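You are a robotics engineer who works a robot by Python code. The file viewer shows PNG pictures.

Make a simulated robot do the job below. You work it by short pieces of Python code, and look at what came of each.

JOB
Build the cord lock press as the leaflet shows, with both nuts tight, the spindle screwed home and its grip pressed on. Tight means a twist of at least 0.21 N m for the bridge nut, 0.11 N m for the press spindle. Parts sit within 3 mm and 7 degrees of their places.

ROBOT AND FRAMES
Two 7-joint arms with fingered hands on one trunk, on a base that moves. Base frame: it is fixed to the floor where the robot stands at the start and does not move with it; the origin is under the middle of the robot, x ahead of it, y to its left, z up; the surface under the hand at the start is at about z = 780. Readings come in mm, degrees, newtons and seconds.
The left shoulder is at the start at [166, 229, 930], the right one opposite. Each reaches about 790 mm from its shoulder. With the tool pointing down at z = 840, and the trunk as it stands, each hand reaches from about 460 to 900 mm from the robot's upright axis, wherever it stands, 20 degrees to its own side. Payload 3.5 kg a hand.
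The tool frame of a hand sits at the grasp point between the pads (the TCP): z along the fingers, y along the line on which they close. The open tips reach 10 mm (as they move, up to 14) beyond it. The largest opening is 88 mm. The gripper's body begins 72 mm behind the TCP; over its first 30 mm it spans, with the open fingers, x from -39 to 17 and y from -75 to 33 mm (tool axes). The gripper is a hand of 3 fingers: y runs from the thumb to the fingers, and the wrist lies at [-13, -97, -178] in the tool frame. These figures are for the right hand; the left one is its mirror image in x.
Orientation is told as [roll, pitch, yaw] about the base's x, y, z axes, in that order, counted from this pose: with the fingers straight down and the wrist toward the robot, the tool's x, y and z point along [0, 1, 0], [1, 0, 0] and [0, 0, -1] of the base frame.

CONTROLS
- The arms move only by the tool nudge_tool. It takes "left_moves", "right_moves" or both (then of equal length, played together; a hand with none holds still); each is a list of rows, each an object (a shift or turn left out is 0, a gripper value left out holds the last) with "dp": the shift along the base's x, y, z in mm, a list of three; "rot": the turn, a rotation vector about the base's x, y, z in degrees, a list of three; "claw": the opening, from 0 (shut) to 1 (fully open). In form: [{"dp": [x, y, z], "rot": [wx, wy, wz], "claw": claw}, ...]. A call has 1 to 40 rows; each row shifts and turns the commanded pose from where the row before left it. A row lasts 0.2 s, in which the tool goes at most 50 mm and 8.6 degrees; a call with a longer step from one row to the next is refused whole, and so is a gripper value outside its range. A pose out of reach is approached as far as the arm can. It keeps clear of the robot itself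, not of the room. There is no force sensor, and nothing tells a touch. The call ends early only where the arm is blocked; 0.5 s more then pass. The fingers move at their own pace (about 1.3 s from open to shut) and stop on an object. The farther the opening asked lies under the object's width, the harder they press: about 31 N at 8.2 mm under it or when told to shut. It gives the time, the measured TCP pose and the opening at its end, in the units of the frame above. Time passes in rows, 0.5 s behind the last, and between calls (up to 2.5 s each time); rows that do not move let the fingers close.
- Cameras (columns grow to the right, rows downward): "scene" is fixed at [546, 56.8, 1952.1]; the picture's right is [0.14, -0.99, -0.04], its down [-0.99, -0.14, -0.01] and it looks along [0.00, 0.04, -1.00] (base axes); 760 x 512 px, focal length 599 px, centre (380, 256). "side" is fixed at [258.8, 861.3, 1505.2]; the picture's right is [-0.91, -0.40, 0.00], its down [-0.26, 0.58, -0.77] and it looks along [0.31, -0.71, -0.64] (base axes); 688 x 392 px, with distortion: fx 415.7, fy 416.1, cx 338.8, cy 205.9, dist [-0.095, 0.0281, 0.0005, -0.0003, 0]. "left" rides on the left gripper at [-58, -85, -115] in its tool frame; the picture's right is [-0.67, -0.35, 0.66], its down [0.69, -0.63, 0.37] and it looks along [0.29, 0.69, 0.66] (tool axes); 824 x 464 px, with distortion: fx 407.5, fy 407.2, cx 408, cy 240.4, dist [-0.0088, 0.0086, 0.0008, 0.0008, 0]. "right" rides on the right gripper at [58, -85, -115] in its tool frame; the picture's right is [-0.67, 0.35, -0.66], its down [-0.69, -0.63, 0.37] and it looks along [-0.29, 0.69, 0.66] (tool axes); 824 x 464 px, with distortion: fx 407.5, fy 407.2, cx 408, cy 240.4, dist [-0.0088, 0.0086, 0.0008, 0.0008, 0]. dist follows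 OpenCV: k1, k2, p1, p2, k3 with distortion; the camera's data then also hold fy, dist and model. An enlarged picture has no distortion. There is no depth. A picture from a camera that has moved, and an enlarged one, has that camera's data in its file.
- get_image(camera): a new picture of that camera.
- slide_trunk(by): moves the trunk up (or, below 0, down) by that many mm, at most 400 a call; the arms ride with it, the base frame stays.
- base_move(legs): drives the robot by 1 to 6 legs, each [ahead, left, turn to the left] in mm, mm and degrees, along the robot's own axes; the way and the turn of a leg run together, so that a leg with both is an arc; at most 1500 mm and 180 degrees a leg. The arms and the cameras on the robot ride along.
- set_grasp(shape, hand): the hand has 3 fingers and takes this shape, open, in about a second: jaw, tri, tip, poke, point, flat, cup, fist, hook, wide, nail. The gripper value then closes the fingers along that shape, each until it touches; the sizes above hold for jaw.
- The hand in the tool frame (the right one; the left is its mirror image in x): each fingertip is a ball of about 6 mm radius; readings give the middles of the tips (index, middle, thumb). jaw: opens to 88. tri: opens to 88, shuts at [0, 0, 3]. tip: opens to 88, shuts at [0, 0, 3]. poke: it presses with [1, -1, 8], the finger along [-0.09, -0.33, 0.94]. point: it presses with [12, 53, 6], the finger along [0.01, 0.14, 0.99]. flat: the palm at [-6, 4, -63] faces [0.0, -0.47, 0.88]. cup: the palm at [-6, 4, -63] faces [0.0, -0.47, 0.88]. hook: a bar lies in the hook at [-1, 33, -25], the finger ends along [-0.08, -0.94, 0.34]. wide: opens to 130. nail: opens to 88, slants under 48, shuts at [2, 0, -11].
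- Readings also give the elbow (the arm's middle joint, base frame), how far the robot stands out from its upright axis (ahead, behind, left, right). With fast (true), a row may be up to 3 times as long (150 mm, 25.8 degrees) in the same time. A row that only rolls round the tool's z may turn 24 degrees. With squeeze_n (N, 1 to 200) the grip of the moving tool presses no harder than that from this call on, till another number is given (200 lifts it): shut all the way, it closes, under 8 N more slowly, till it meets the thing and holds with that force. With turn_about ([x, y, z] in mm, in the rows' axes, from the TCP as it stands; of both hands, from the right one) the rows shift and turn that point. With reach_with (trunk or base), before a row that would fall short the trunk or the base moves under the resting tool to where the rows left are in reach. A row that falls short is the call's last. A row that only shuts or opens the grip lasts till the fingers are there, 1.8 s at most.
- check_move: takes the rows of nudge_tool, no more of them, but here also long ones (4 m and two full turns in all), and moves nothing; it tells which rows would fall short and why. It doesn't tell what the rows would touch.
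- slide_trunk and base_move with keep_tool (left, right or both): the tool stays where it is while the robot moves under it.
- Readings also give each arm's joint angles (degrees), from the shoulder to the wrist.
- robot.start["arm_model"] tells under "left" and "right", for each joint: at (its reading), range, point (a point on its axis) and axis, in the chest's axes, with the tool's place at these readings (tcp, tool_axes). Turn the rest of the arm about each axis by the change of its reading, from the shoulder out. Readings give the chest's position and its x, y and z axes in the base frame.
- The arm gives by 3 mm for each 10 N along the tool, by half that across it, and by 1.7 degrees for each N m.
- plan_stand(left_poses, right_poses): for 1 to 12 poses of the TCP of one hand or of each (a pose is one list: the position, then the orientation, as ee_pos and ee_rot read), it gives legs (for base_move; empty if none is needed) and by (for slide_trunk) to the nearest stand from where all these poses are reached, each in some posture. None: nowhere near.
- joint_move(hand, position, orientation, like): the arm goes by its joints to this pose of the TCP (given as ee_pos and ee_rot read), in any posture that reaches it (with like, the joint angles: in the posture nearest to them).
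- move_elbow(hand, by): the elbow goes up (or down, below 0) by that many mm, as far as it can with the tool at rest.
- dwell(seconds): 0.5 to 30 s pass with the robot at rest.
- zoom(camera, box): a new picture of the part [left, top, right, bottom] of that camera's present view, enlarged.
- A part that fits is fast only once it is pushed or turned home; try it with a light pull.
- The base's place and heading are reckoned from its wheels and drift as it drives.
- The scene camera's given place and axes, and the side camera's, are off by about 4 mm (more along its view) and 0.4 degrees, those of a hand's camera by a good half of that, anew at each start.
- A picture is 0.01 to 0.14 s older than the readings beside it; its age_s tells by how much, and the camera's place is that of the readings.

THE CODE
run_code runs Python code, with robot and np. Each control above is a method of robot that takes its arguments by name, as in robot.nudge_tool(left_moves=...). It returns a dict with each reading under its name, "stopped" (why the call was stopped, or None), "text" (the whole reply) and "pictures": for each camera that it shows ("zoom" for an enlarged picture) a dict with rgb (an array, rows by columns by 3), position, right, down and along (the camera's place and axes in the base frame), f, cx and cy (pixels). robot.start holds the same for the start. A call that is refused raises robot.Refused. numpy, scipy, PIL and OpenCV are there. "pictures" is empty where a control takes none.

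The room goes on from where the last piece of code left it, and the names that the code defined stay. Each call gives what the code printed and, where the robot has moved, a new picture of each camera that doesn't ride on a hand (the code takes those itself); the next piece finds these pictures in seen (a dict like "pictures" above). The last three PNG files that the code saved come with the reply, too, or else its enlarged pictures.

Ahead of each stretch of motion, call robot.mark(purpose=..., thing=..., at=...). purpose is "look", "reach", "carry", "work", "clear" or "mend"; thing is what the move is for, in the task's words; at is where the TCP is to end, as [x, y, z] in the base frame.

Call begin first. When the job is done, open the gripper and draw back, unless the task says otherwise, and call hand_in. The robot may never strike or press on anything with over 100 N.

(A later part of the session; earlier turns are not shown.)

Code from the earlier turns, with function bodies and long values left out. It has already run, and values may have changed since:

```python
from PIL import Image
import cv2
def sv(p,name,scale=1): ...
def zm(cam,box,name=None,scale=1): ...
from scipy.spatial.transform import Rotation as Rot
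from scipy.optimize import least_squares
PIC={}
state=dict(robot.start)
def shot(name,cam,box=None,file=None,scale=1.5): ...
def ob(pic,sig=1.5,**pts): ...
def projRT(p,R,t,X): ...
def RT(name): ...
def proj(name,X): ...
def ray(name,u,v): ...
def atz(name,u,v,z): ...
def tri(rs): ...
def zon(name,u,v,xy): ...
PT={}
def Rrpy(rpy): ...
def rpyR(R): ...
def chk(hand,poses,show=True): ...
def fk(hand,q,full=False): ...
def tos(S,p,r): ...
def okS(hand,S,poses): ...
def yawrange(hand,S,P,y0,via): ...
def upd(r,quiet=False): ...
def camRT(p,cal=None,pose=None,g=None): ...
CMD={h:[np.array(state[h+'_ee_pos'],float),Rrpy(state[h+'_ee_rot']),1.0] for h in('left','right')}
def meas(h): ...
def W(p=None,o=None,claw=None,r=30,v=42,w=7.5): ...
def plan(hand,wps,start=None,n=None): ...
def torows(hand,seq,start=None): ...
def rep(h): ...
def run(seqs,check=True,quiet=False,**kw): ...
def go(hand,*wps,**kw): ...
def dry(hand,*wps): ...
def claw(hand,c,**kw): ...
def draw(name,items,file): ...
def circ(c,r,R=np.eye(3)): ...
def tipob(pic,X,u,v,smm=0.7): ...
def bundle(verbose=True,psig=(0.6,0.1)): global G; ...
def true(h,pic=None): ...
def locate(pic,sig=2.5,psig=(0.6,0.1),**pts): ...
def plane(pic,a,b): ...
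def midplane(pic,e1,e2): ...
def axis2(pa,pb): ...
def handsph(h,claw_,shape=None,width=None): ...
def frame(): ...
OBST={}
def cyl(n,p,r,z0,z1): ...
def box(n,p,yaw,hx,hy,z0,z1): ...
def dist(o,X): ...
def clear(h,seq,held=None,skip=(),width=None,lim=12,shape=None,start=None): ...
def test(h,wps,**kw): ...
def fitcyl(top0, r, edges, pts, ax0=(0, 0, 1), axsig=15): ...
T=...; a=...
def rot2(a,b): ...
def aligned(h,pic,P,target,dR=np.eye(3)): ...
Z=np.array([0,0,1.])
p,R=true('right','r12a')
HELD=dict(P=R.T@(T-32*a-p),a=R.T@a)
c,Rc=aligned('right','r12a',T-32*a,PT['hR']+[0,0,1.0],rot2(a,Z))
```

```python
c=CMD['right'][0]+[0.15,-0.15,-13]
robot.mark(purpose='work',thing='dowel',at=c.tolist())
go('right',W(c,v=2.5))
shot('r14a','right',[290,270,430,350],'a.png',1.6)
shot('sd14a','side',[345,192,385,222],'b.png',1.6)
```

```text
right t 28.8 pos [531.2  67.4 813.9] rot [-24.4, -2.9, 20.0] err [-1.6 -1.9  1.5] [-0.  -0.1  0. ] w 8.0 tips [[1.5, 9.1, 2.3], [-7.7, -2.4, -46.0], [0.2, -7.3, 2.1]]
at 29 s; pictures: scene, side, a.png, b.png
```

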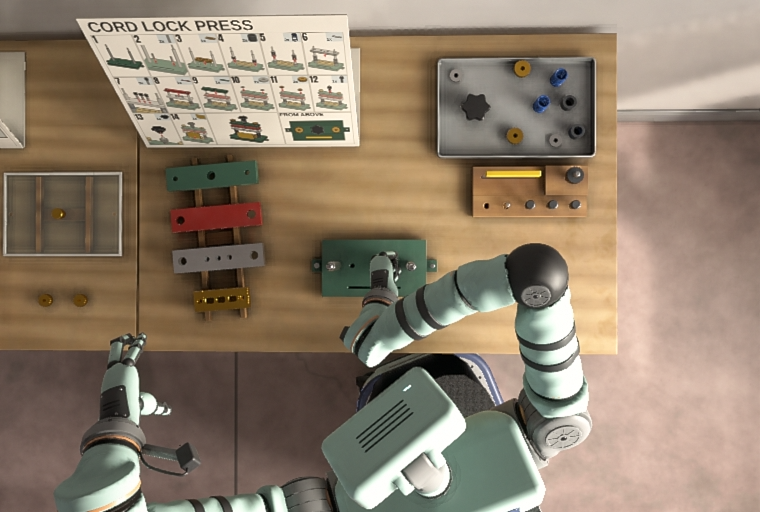

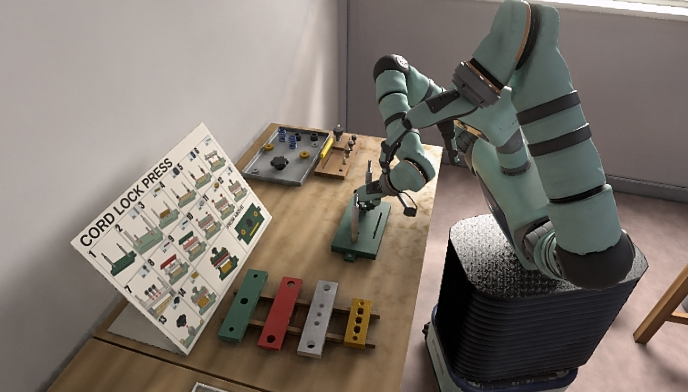

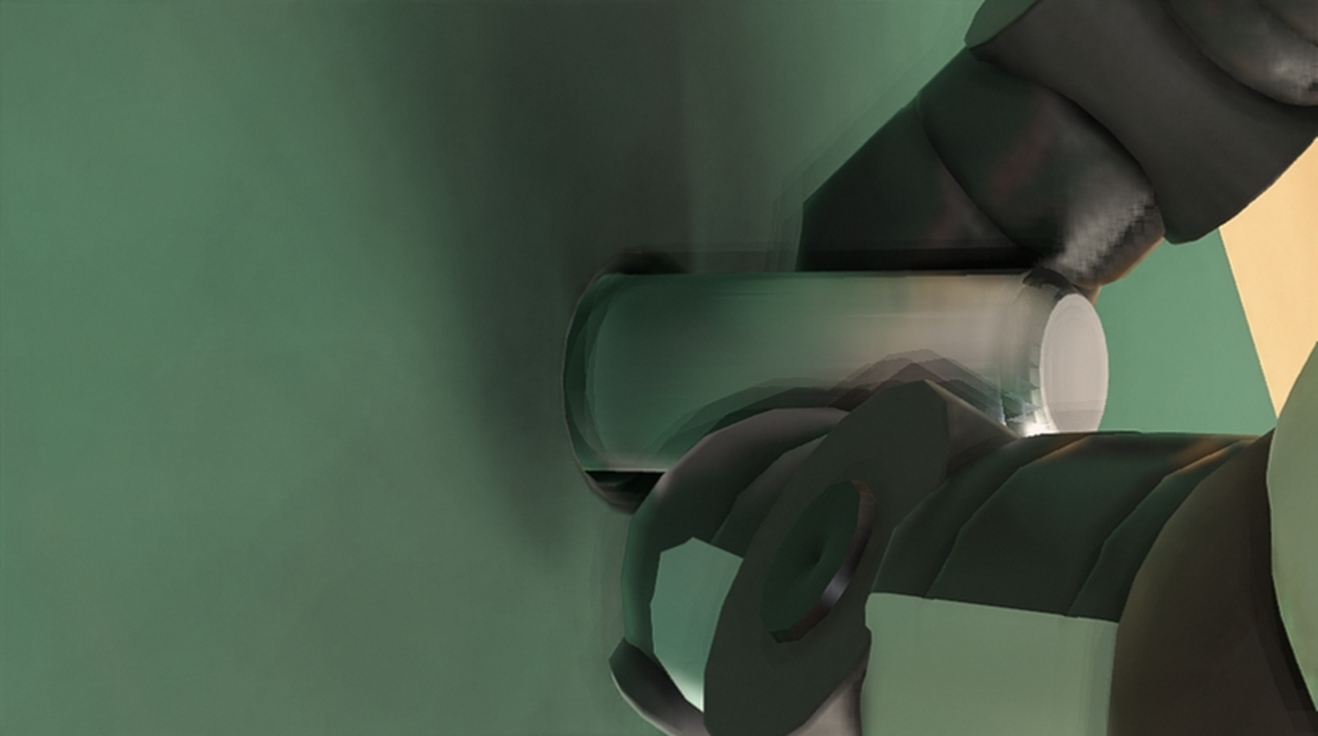

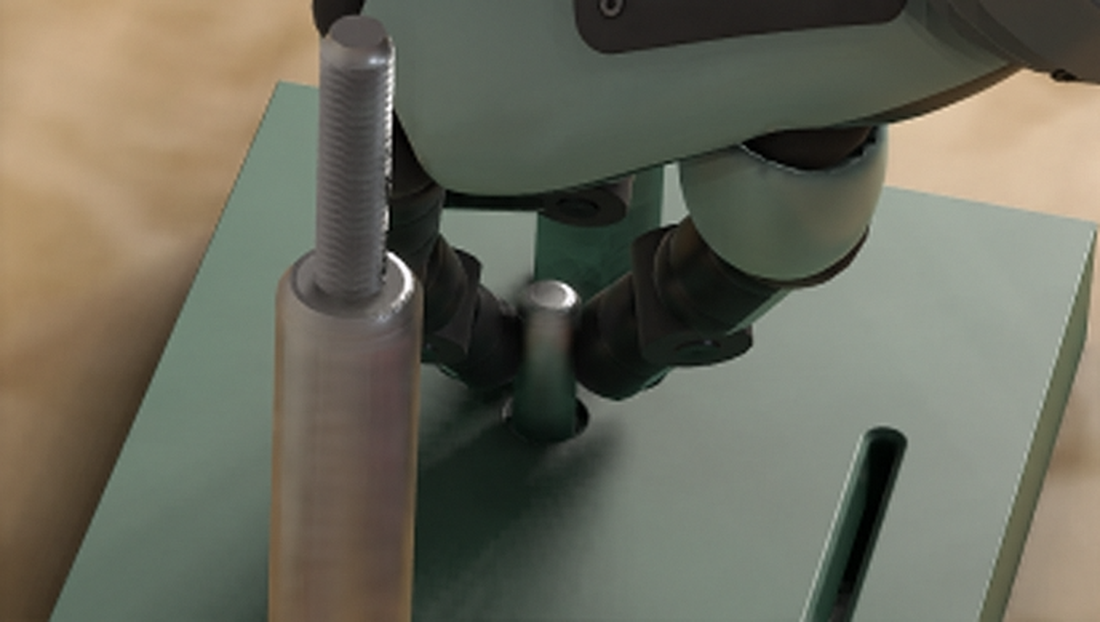

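```python
print(zon('sd14a',550,292,PT['hR']),zon('sd13a',555,214,PT['hR']))
print('nest thickness',PT['BL'][2]-zon('sd_rack',1517,851,atz('sd_rack',1519,807,PT['BL'][2]))[0])
print('silver',PT['SL'][2]-zon('sd_rack',1087,946,atz('sd_rack',1086,905,PT['SL'][2]))[0],'red',PT['RL'][2]-zon('sd_rack',688,871,atz('sd_rack',685,850,PT['RL'][2]))[0],'green',PT['GL'][2]-zon('sd_rack',300,800,atz('sd_rack',289,756,PT['GL'][2]))[0])
go('right',W(CMD['right'][0]+[0,0,-3],v=1.5))
shot('r15a','right',[290,270,430,350],'a.png',1.6)
shot('sd15a','side',[345,192,385,222],'b.png',1.6)
```

```text
(np.float64(819.5070138424122), np.float64(0.3090765558667756)) (np.float64(832.0467158700853), np.float64(0.1851095658746893))
nest thickness 15.401969254698201
silver 14.503554424826802 red 7.395394339861923 green 15.281320338278647
right t 29.9 pos [530.8  68.3 811.3] rot [-24.4, -2.9, 19.9] err [-2.  -1.   1.9] [-0.  -0.1 -0.1] w 6.6 tips [[1.5, 9.1, 2.3], [-6.9, -1.8, -47.1], [0.3, -6.7, 2.4]]
at 30 s; pictures: scene, side, a.png, b.png
```

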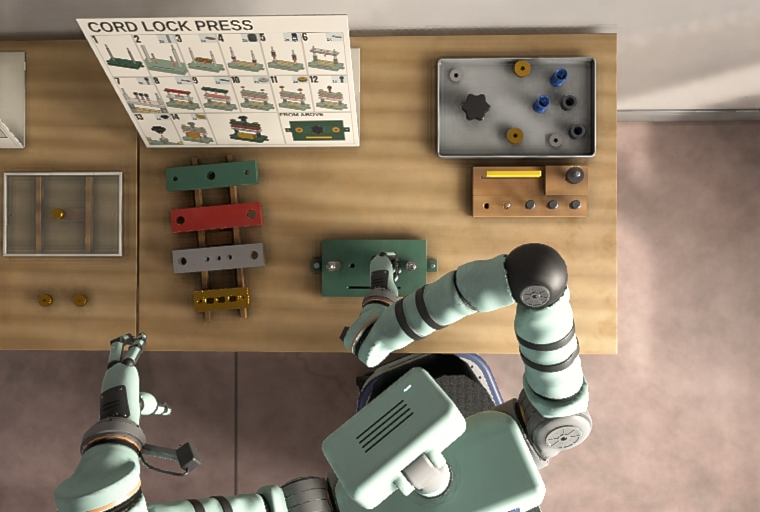

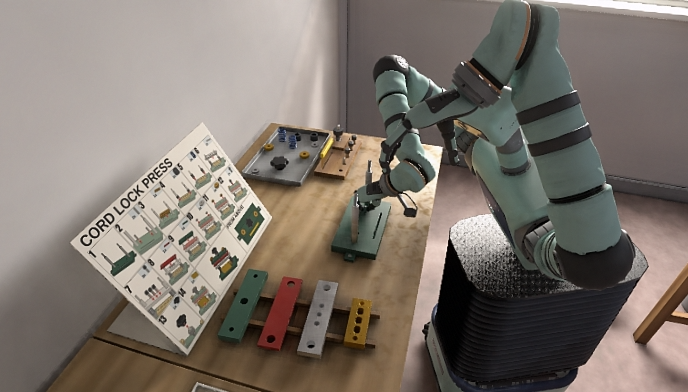

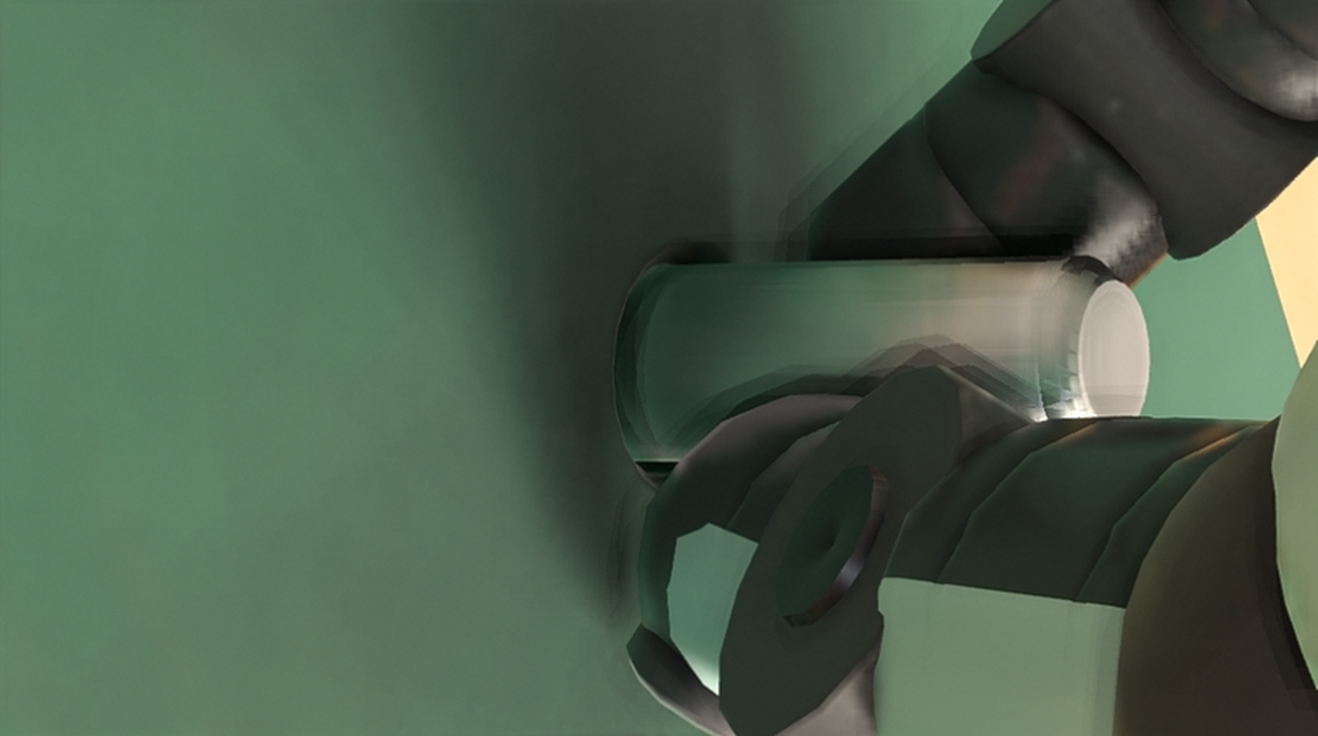

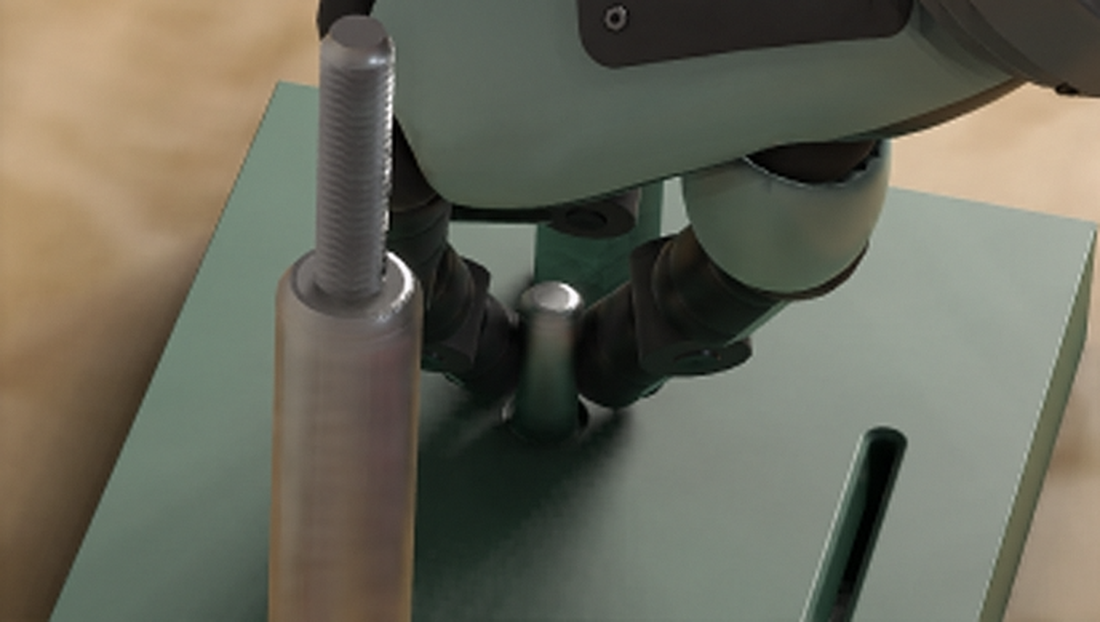

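```python
CMD['right'][0]=CMD['right'][0]+[-0.7,-1.8,0.7]
cyl('dR',PT['hR'],4,798,819.3);OBST.pop('d2')
p0=CMD['right'][0];o=[8,0,25];Rr=Rrpy(o);tg=PT['d2']+[0,0,-10]-Rr@np.array([0.5,0,2.8])
robot.mark(purpose='clear',thing='dowel',at=(p0+[4,8,70]).tolist())
seq=test('right',[W(p0+[0,0,3],claw=0.2,v=1.5,r=1),W(p0+[4,8,70],v=25),W([590,88,940],r=50),W(tg+[-5,10,60],o,claw=0.22,r=25),W(tg+[0,0,20],v=20,r=5),W(tg,v=10)],skip=('dR',))
k=next(i for i,s in enumerate(seq) if s[0][2]>p0[2]+60)+1
run({'right':seq[:k]},quiet=True) if False else None
robot.mark(purpose='reach',thing='dowel',at=tg.tolist())
run({'right':seq})
shot('r16','right',[220,200,520,420],'a.png',2)
shot('sd16','side',[310,135,380,182],'b.png',2)
```

```text
rows 18 near: {'colR': (9.9, 'thumb', 0), 'base': (2.0, 'thumb', 0), 'guard': (5.2, 'middle', 17), 'holder': (4.2, 'thumb', 17)}
every row is in reach
right t 34.4 pos [ 676.6 -122.4  808.1] rot [8.1, 0.1, 24.9] err [ 0.8  0.8 -0.2] [ 0.   0.1 -0.1] w 16.1 tips [[0.0, 16.0, 4.6], [-6.9, -3.3, -40.7], [0.7, -15.7, 3.2]]
at 34 s; pictures: scene, side, a.png, b.png
```

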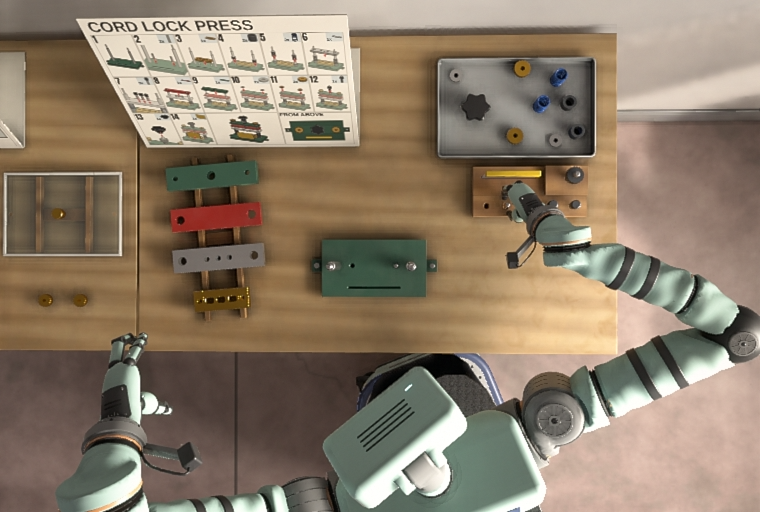

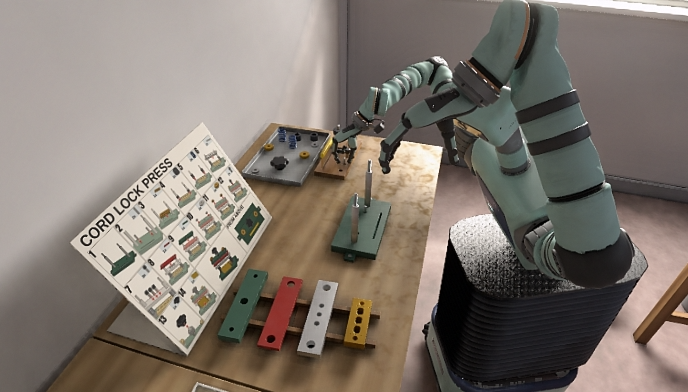

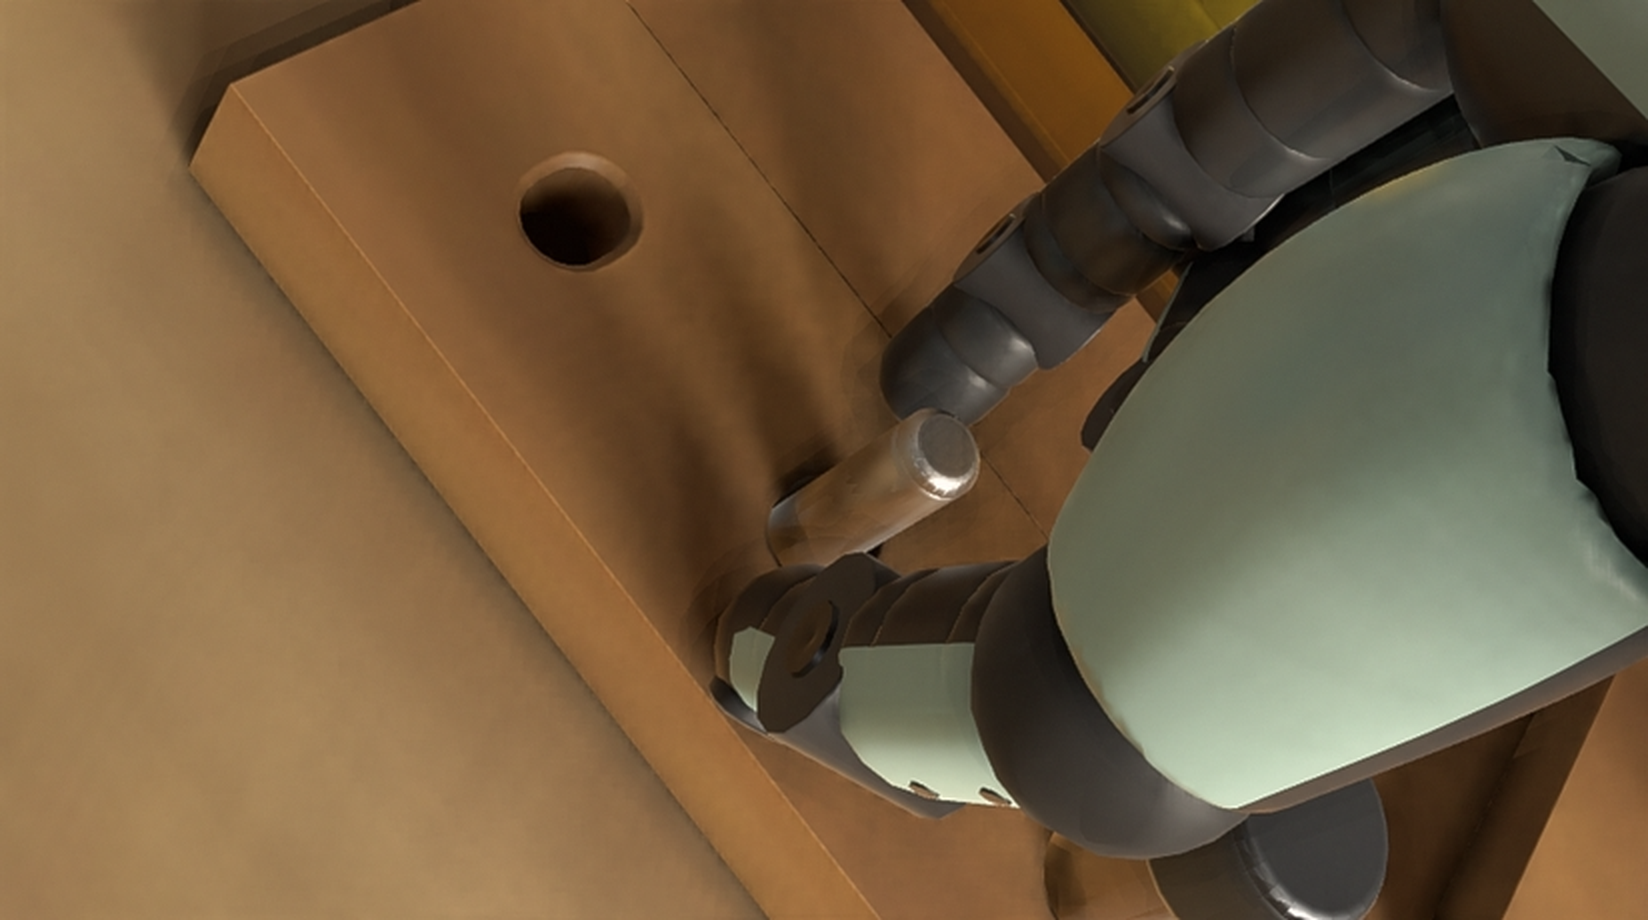

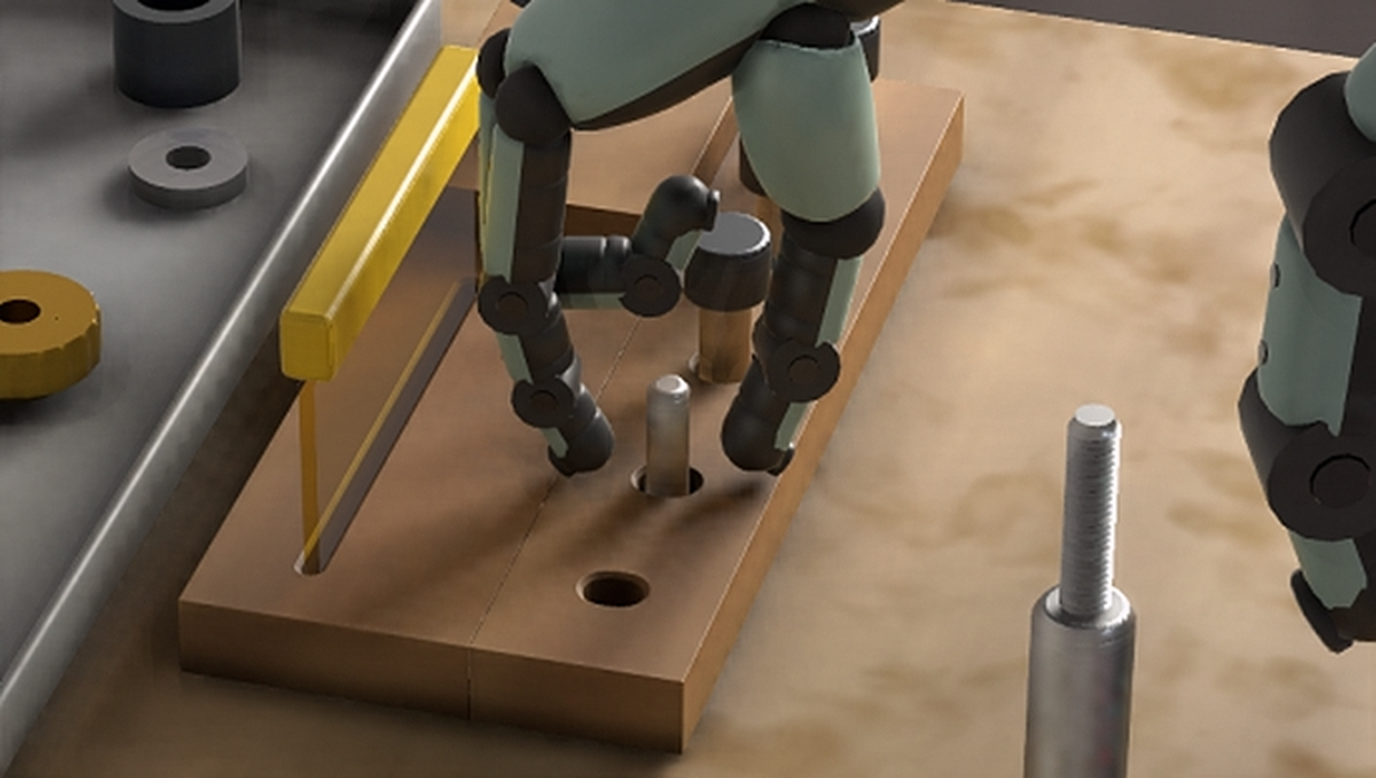

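```python
locate('r16',psig=(0.9,0.1),d2=(944,445),oNL=(231,84))
p,R=true('right','r16');q=R.T@(PT['d2']+[0,0,-10]-p);print(q,p-CMD['right'][0])
d=q-[0.6,0.3,2.4]
if np.abs(d).max()<2:
    c=CMD['right'][0]+R@d;Rc=CMD['right'][1]
    run({'right':[(c,Rc,0.14),(c,Rc,0.04),(c,Rc,0.04)]},squeeze_n=8)
    shot('r17','right',[220,200,520,420],'a.png',2)
p0=CMD['right'][0];hov=PT['hL']+[0,0,31]-Rr@np.array([0.6,0.5,2.2])
seq=test('right',[W(p0+[0,0,18],v=9,r=8),W(p0+[-8,8,60],v=25),W([600,60,940],r=50),W(hov+[30,-12,90],r=30),W(hov+[3,-4,35],v=22,r=15),W(hov,v=14)],width=8)
```

```text
locate [-0.45  0.61 -0.76] res [-0.2 -0.5 -0.   0.5]
[-0.51302034 -0.9248322   1.68097724] [ 0.35390147  1.43888667 -0.96860186]
right t 35.9 pos [ 675.  -123.5  807.2] rot [8.1, 0.1, 24.9] err [-0.2  1.3 -1.7] [ 0.   0.1 -0.1] w 4.2 tips [[1.0, 7.4, 3.3], [-6.6, -3.0, -45.9], [0.3, -7.7, 2.0]]
rows 18 near: {'guard': (6.0, 'middle', 1), 'holder': (5.7, 'thumb', 0)}
every row is in reach
at 36 s; pictures: scene, side, a.png
```

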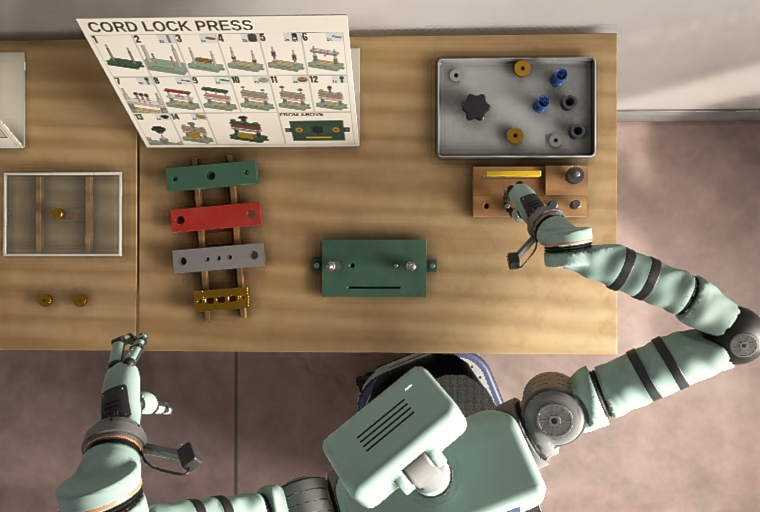

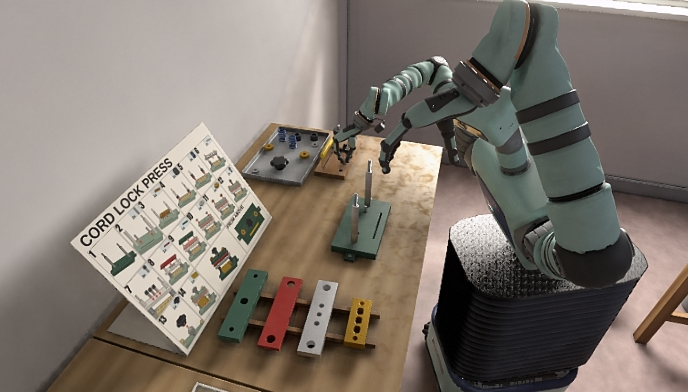

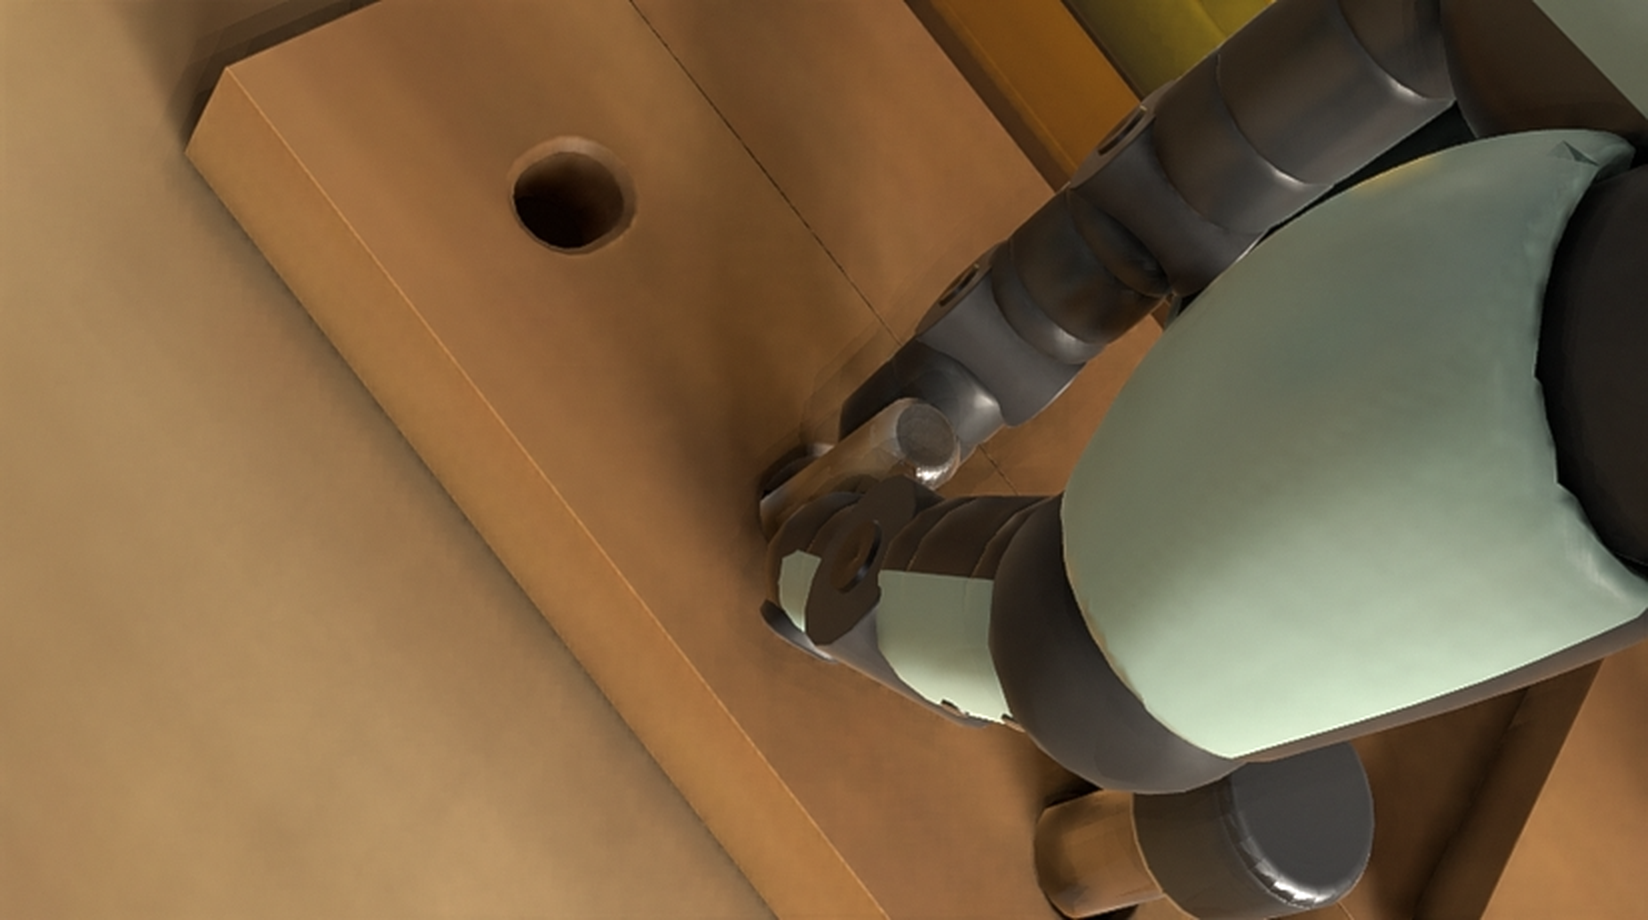

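```python
robot.mark(purpose='carry',thing='dowel',at=(hov-[0,0,20]).tolist())
run({'right':seq});print(state['right_elbow'])
shot('r18','right',None,'a.png',2)
shot('r18a','right',[310,265,460,385],'b.png',1.6)
shot('sd18a','side',[335,205,385,245],'c.png',1.6)
```

```text
right t 40.5 pos [520.3 152.6 832.1] rot [8.0, 0.1, 24.9] err [-0.3  0.6  0. ] [-0.   0.1 -0.1] w 3.9 tips [[1.2, 8.1, 4.3], [-6.6, -2.5, -39.7], [0.3, -7.7, 2.0]]
[586.7, -169.7, 1061.3]
at 41 s; pictures: scene, side, a.png, b.png, c.png
```

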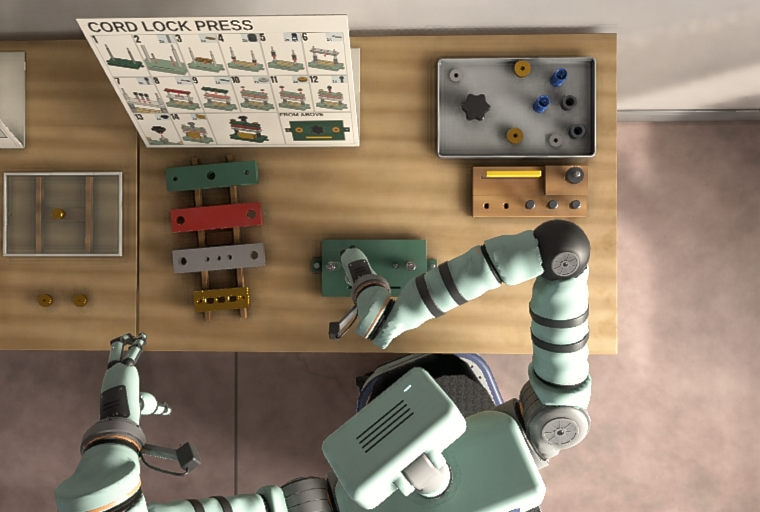

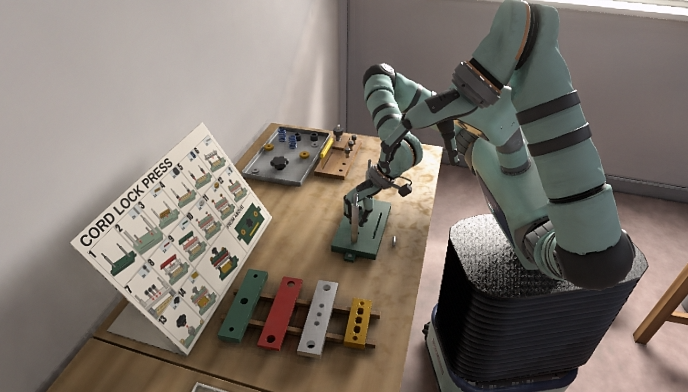

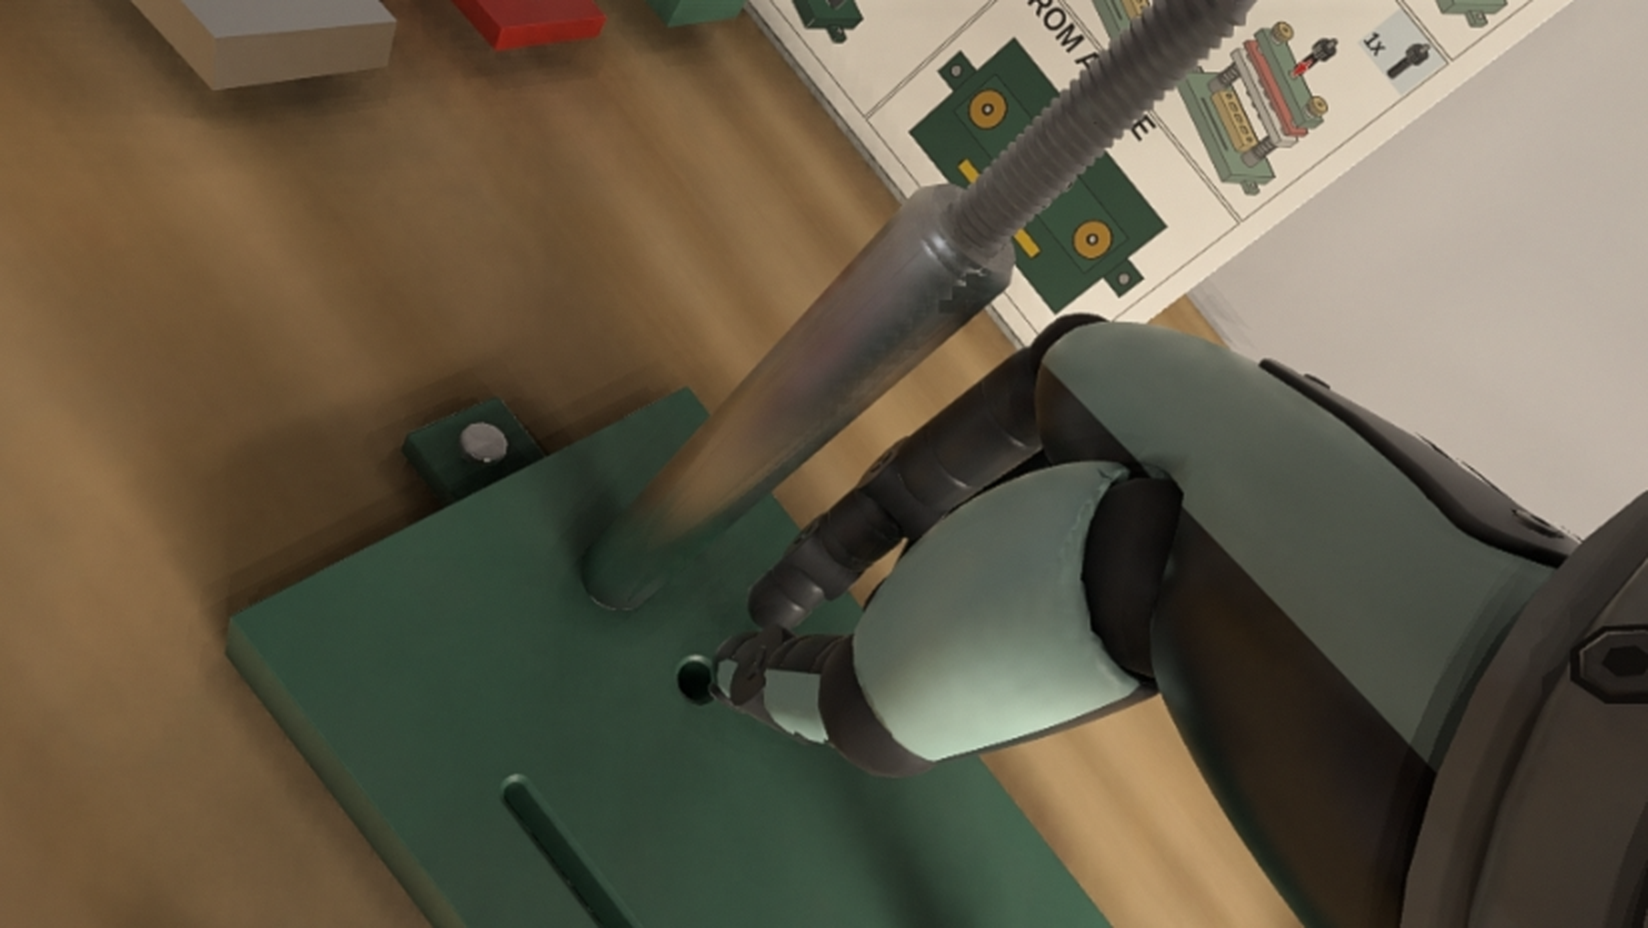

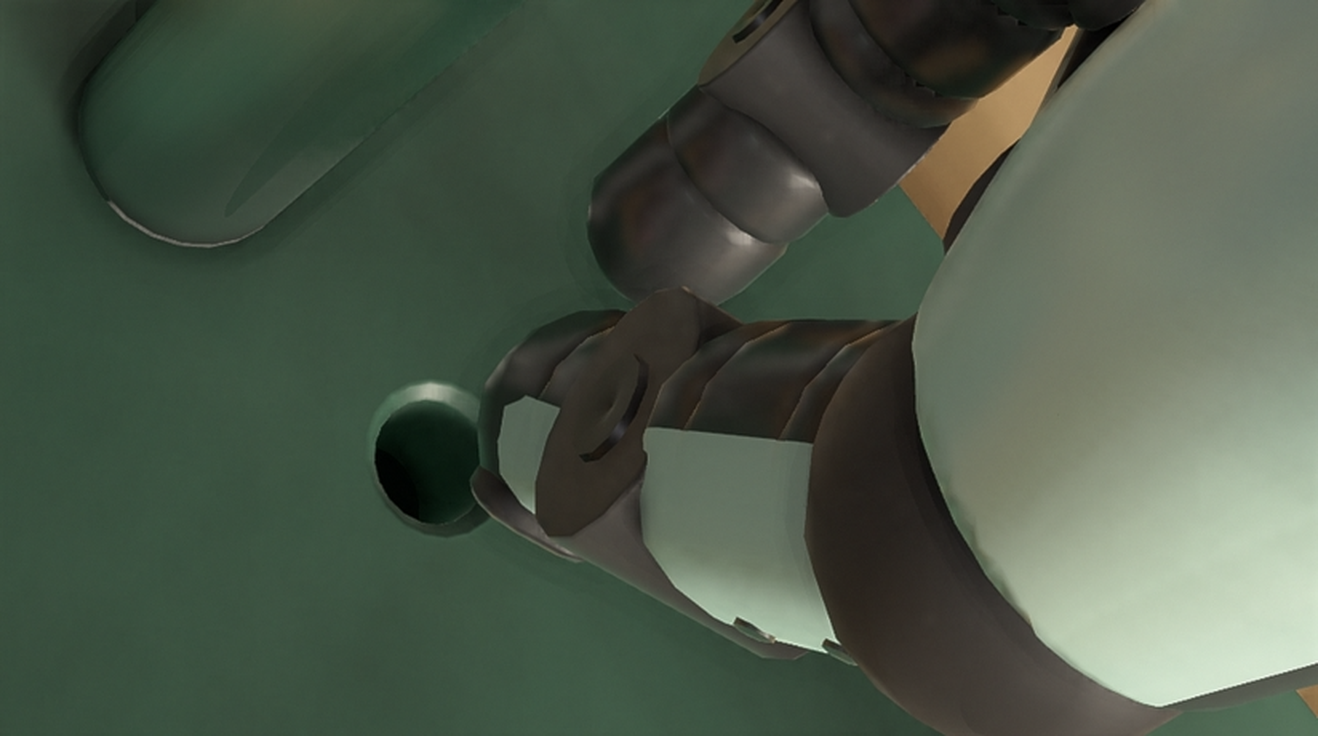

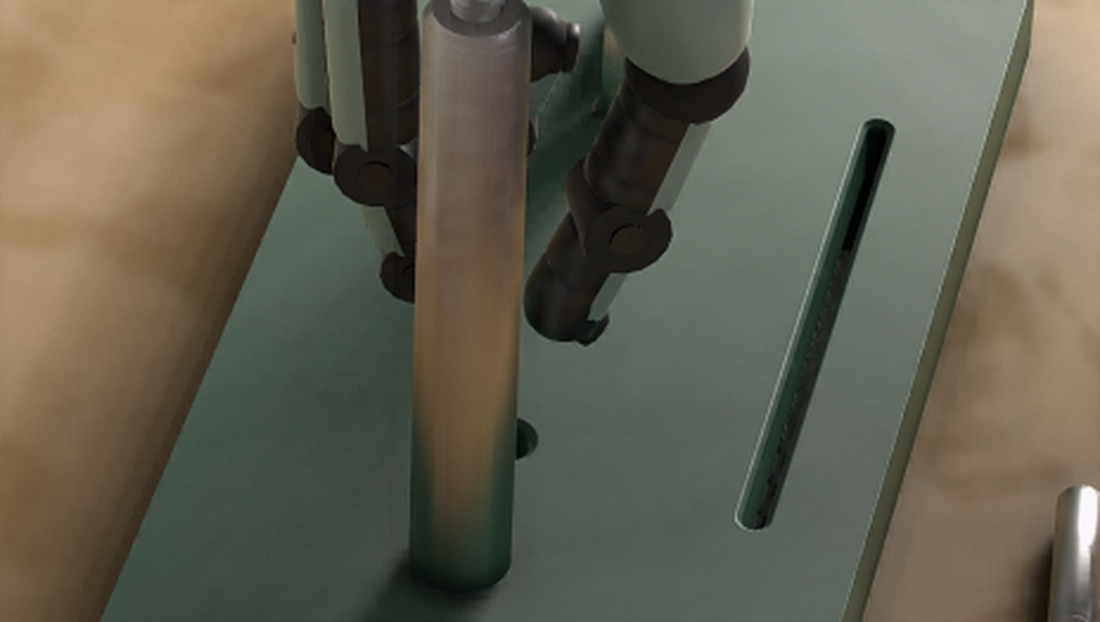

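```python
shot('sd19','side',[350,210,440,270],'a.png',1.8)
shot('sc19','scene',[320,250,440,350],'b.png',1.6)
print(atz('sd0',394,240,783))
```

```text
[433.41703591 122.35062127 783.        ]
at 41 s; pictures: a.png, b.png
```

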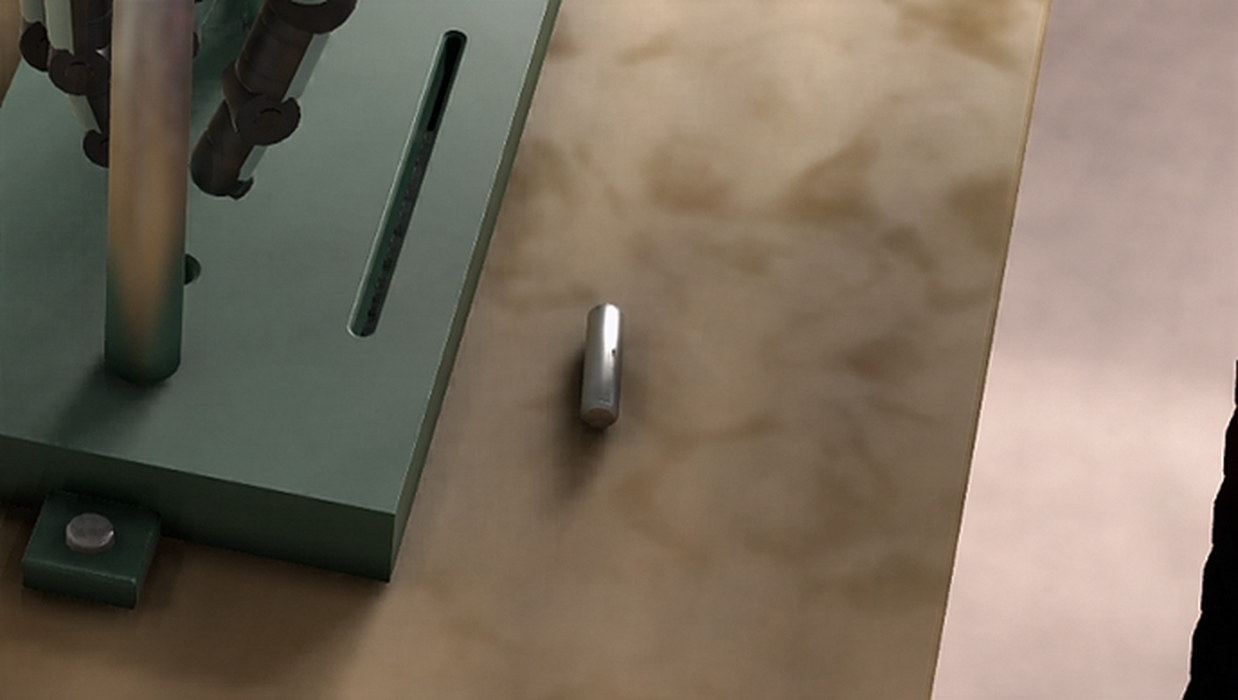

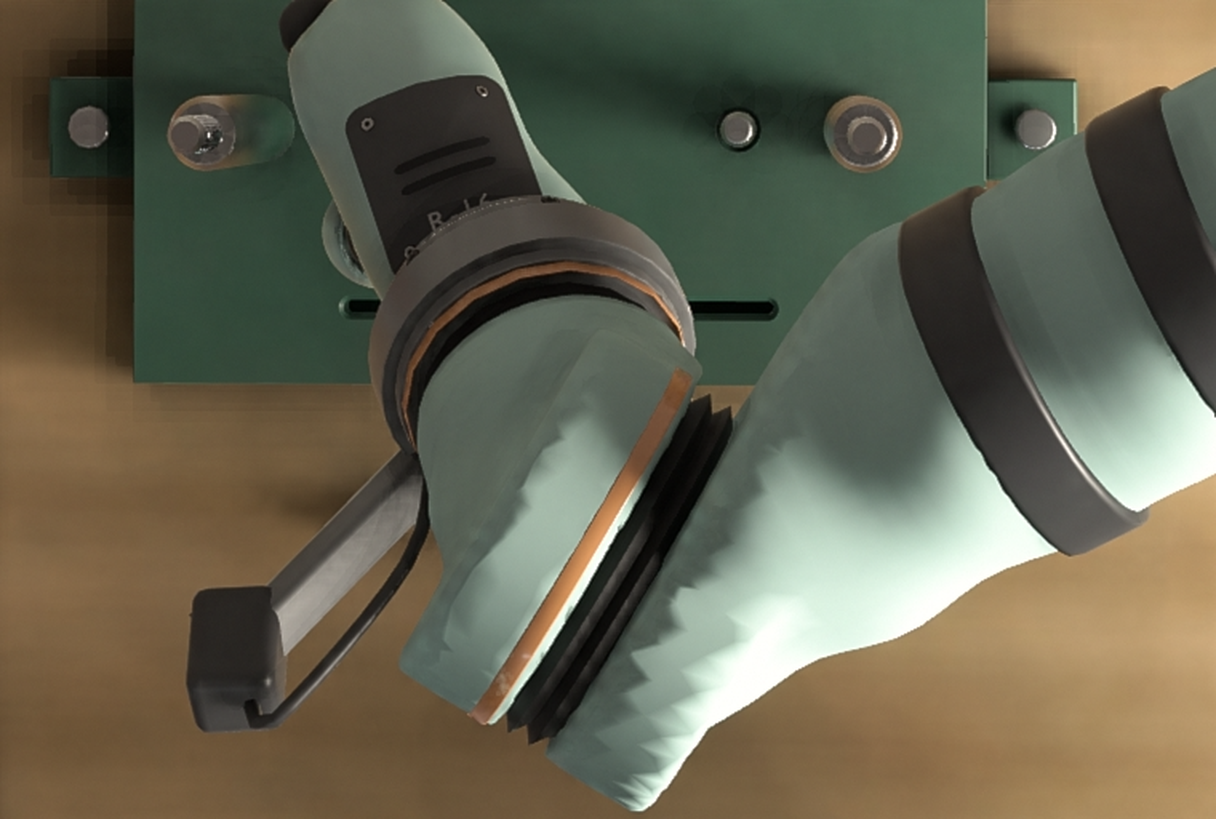

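```python
shot('r19','right',[220,200,520,420],None,2)
ims=[cv2.resize(np.asarray(PIC[n]['rgb']).astype('uint8')[170:370,340:560],None,fx=2.5,fy=2.5,interpolation=cv2.INTER_CUBIC) for n in('r11','r17','r19')]
Image.fromarray(np.clip(np.hstack(ims)*1.4,0,255).astype('uint8')).save('a.png')
e1=atz('sd19',606,313,783);e2=atz('sd19',599,417,783);print(e1,e2,np.linalg.norm(e1-e2),np.degrees(np.arctan2(*(e2-e1)[1::-1])))
DW=(e1+e2)/2;dy=np.degrees(np.arctan2(*(e2-e1)[1::-1]))-90
for lean in(0,-45,45):
    print('left',lean,okS('left',(0,0,0),[([420,280,900],[lean,0,dy]),(DW+[0,0,50],[lean,0,dy]),(DW+[0,0,5],[lean,0,dy])]))
    print('right',lean,okS('right',(0,0,0),[([500,130,880],[0,0,dy]),(DW+[0,0,60],[lean,0,dy]),(DW+[0,0,5],[lean,0,dy])]))
```

```text
[436.39507406 112.01999162 783.        ] [427.87268413 142.90321805 783.        ] 32.03755304824056 105.42712503934732
left 0 ok
right 0 ok
left -45 row 2, 3 joint 4 at its end (1 is at 
right -45 row 2, 3 the arm would meet the robot
left 45 row 2, 3 the arm would meet the other
right 45 row 2, 3 joint 1, 7 at its end (1 is
at 41 s; pictures: scene, side, a.png
```

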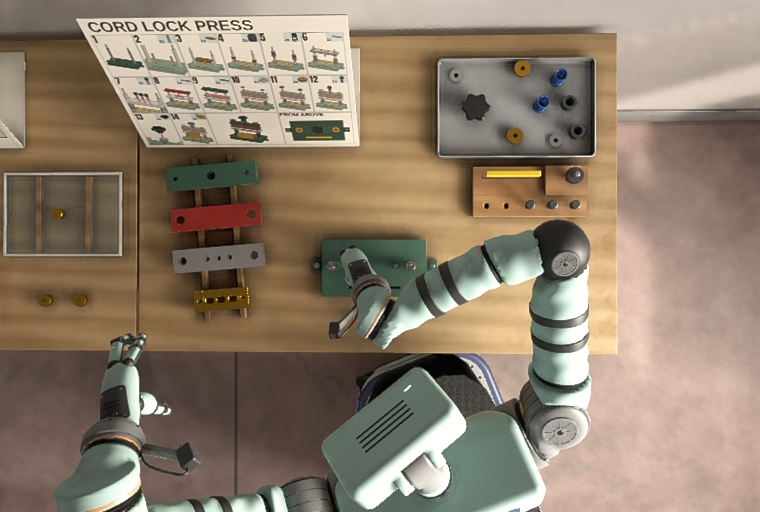

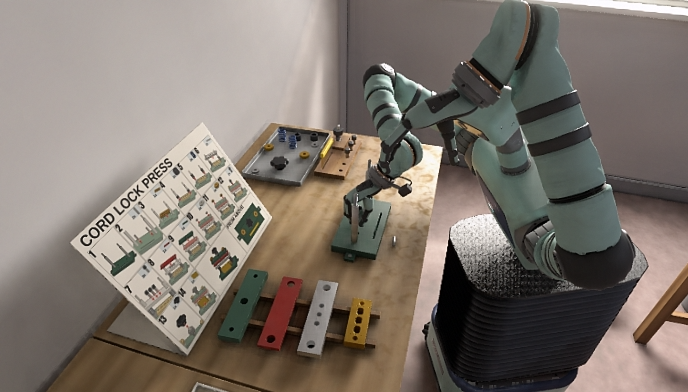

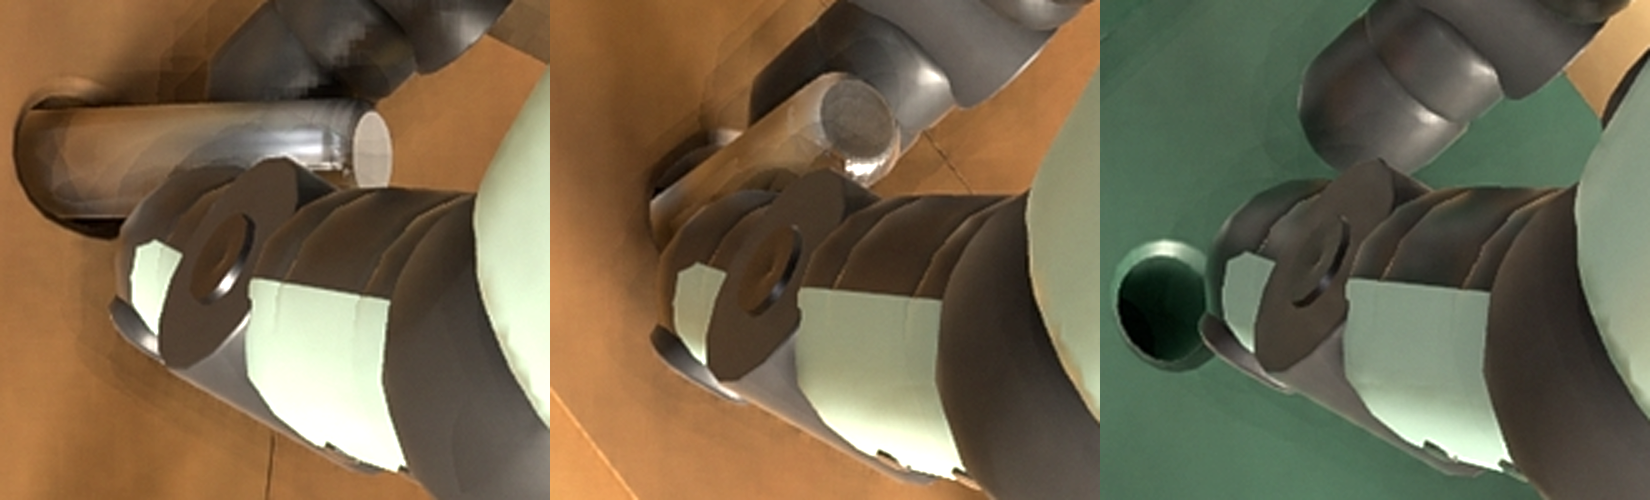

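```python
DW=(e1+e2)/2;DY=dy;DA=(e2-e1)/np.linalg.norm(e2-e1)
H=np.array([670,120,865.])
pL=CMD['left'][0];p0=CMD['right'][0]
def okboth(L,Rr_):
    a={}
    n=max(len(L),len(Rr_))
    for h,s in(('left',L),('right',Rr_)):
        s=list(s)+[s[-1]]*(n-len(s));a[h+'_moves']=torows(h,[(np.array(p,float),Rrpy(o),CMD[h][2]) for p,o in s])
    return robot.check_move(**a)['text'].split('\n')[0][:230]
for yaw in(0,15,30):
  for ll in(-45,-30):
    d=Rrpy([ll,0,yaw])@np.array([-1,0,0.]);orr=[90+ll,0,yaw]
    print(yaw,ll,okboth([(pL,[0,0,30]),([420,250,950],[0,0,DY]),(DW+[0,0,5],[0,0,DY]),([430,280,900],[0,0,DY]),([600,260,900],[ll,0,yaw]),(H,[ll,0,yaw]),(H,[ll,0,yaw])],
      [(p0+[30,-12,90],[8,0,25]),([640,40,940],orr),(H+d*80,orr),(H+d*80,orr),(H+d*80,orr),(H+d*80,orr),(H+d*20,orr)]))
```

```text
0 -45 every row is in reach
0 -30 every row is in reach
15 -45 every row is in reach
15 -30 every row is in reach
30 -45 every row is in reach
30 -30 every row is in reach
at 41 s; pictures: scene, side
```

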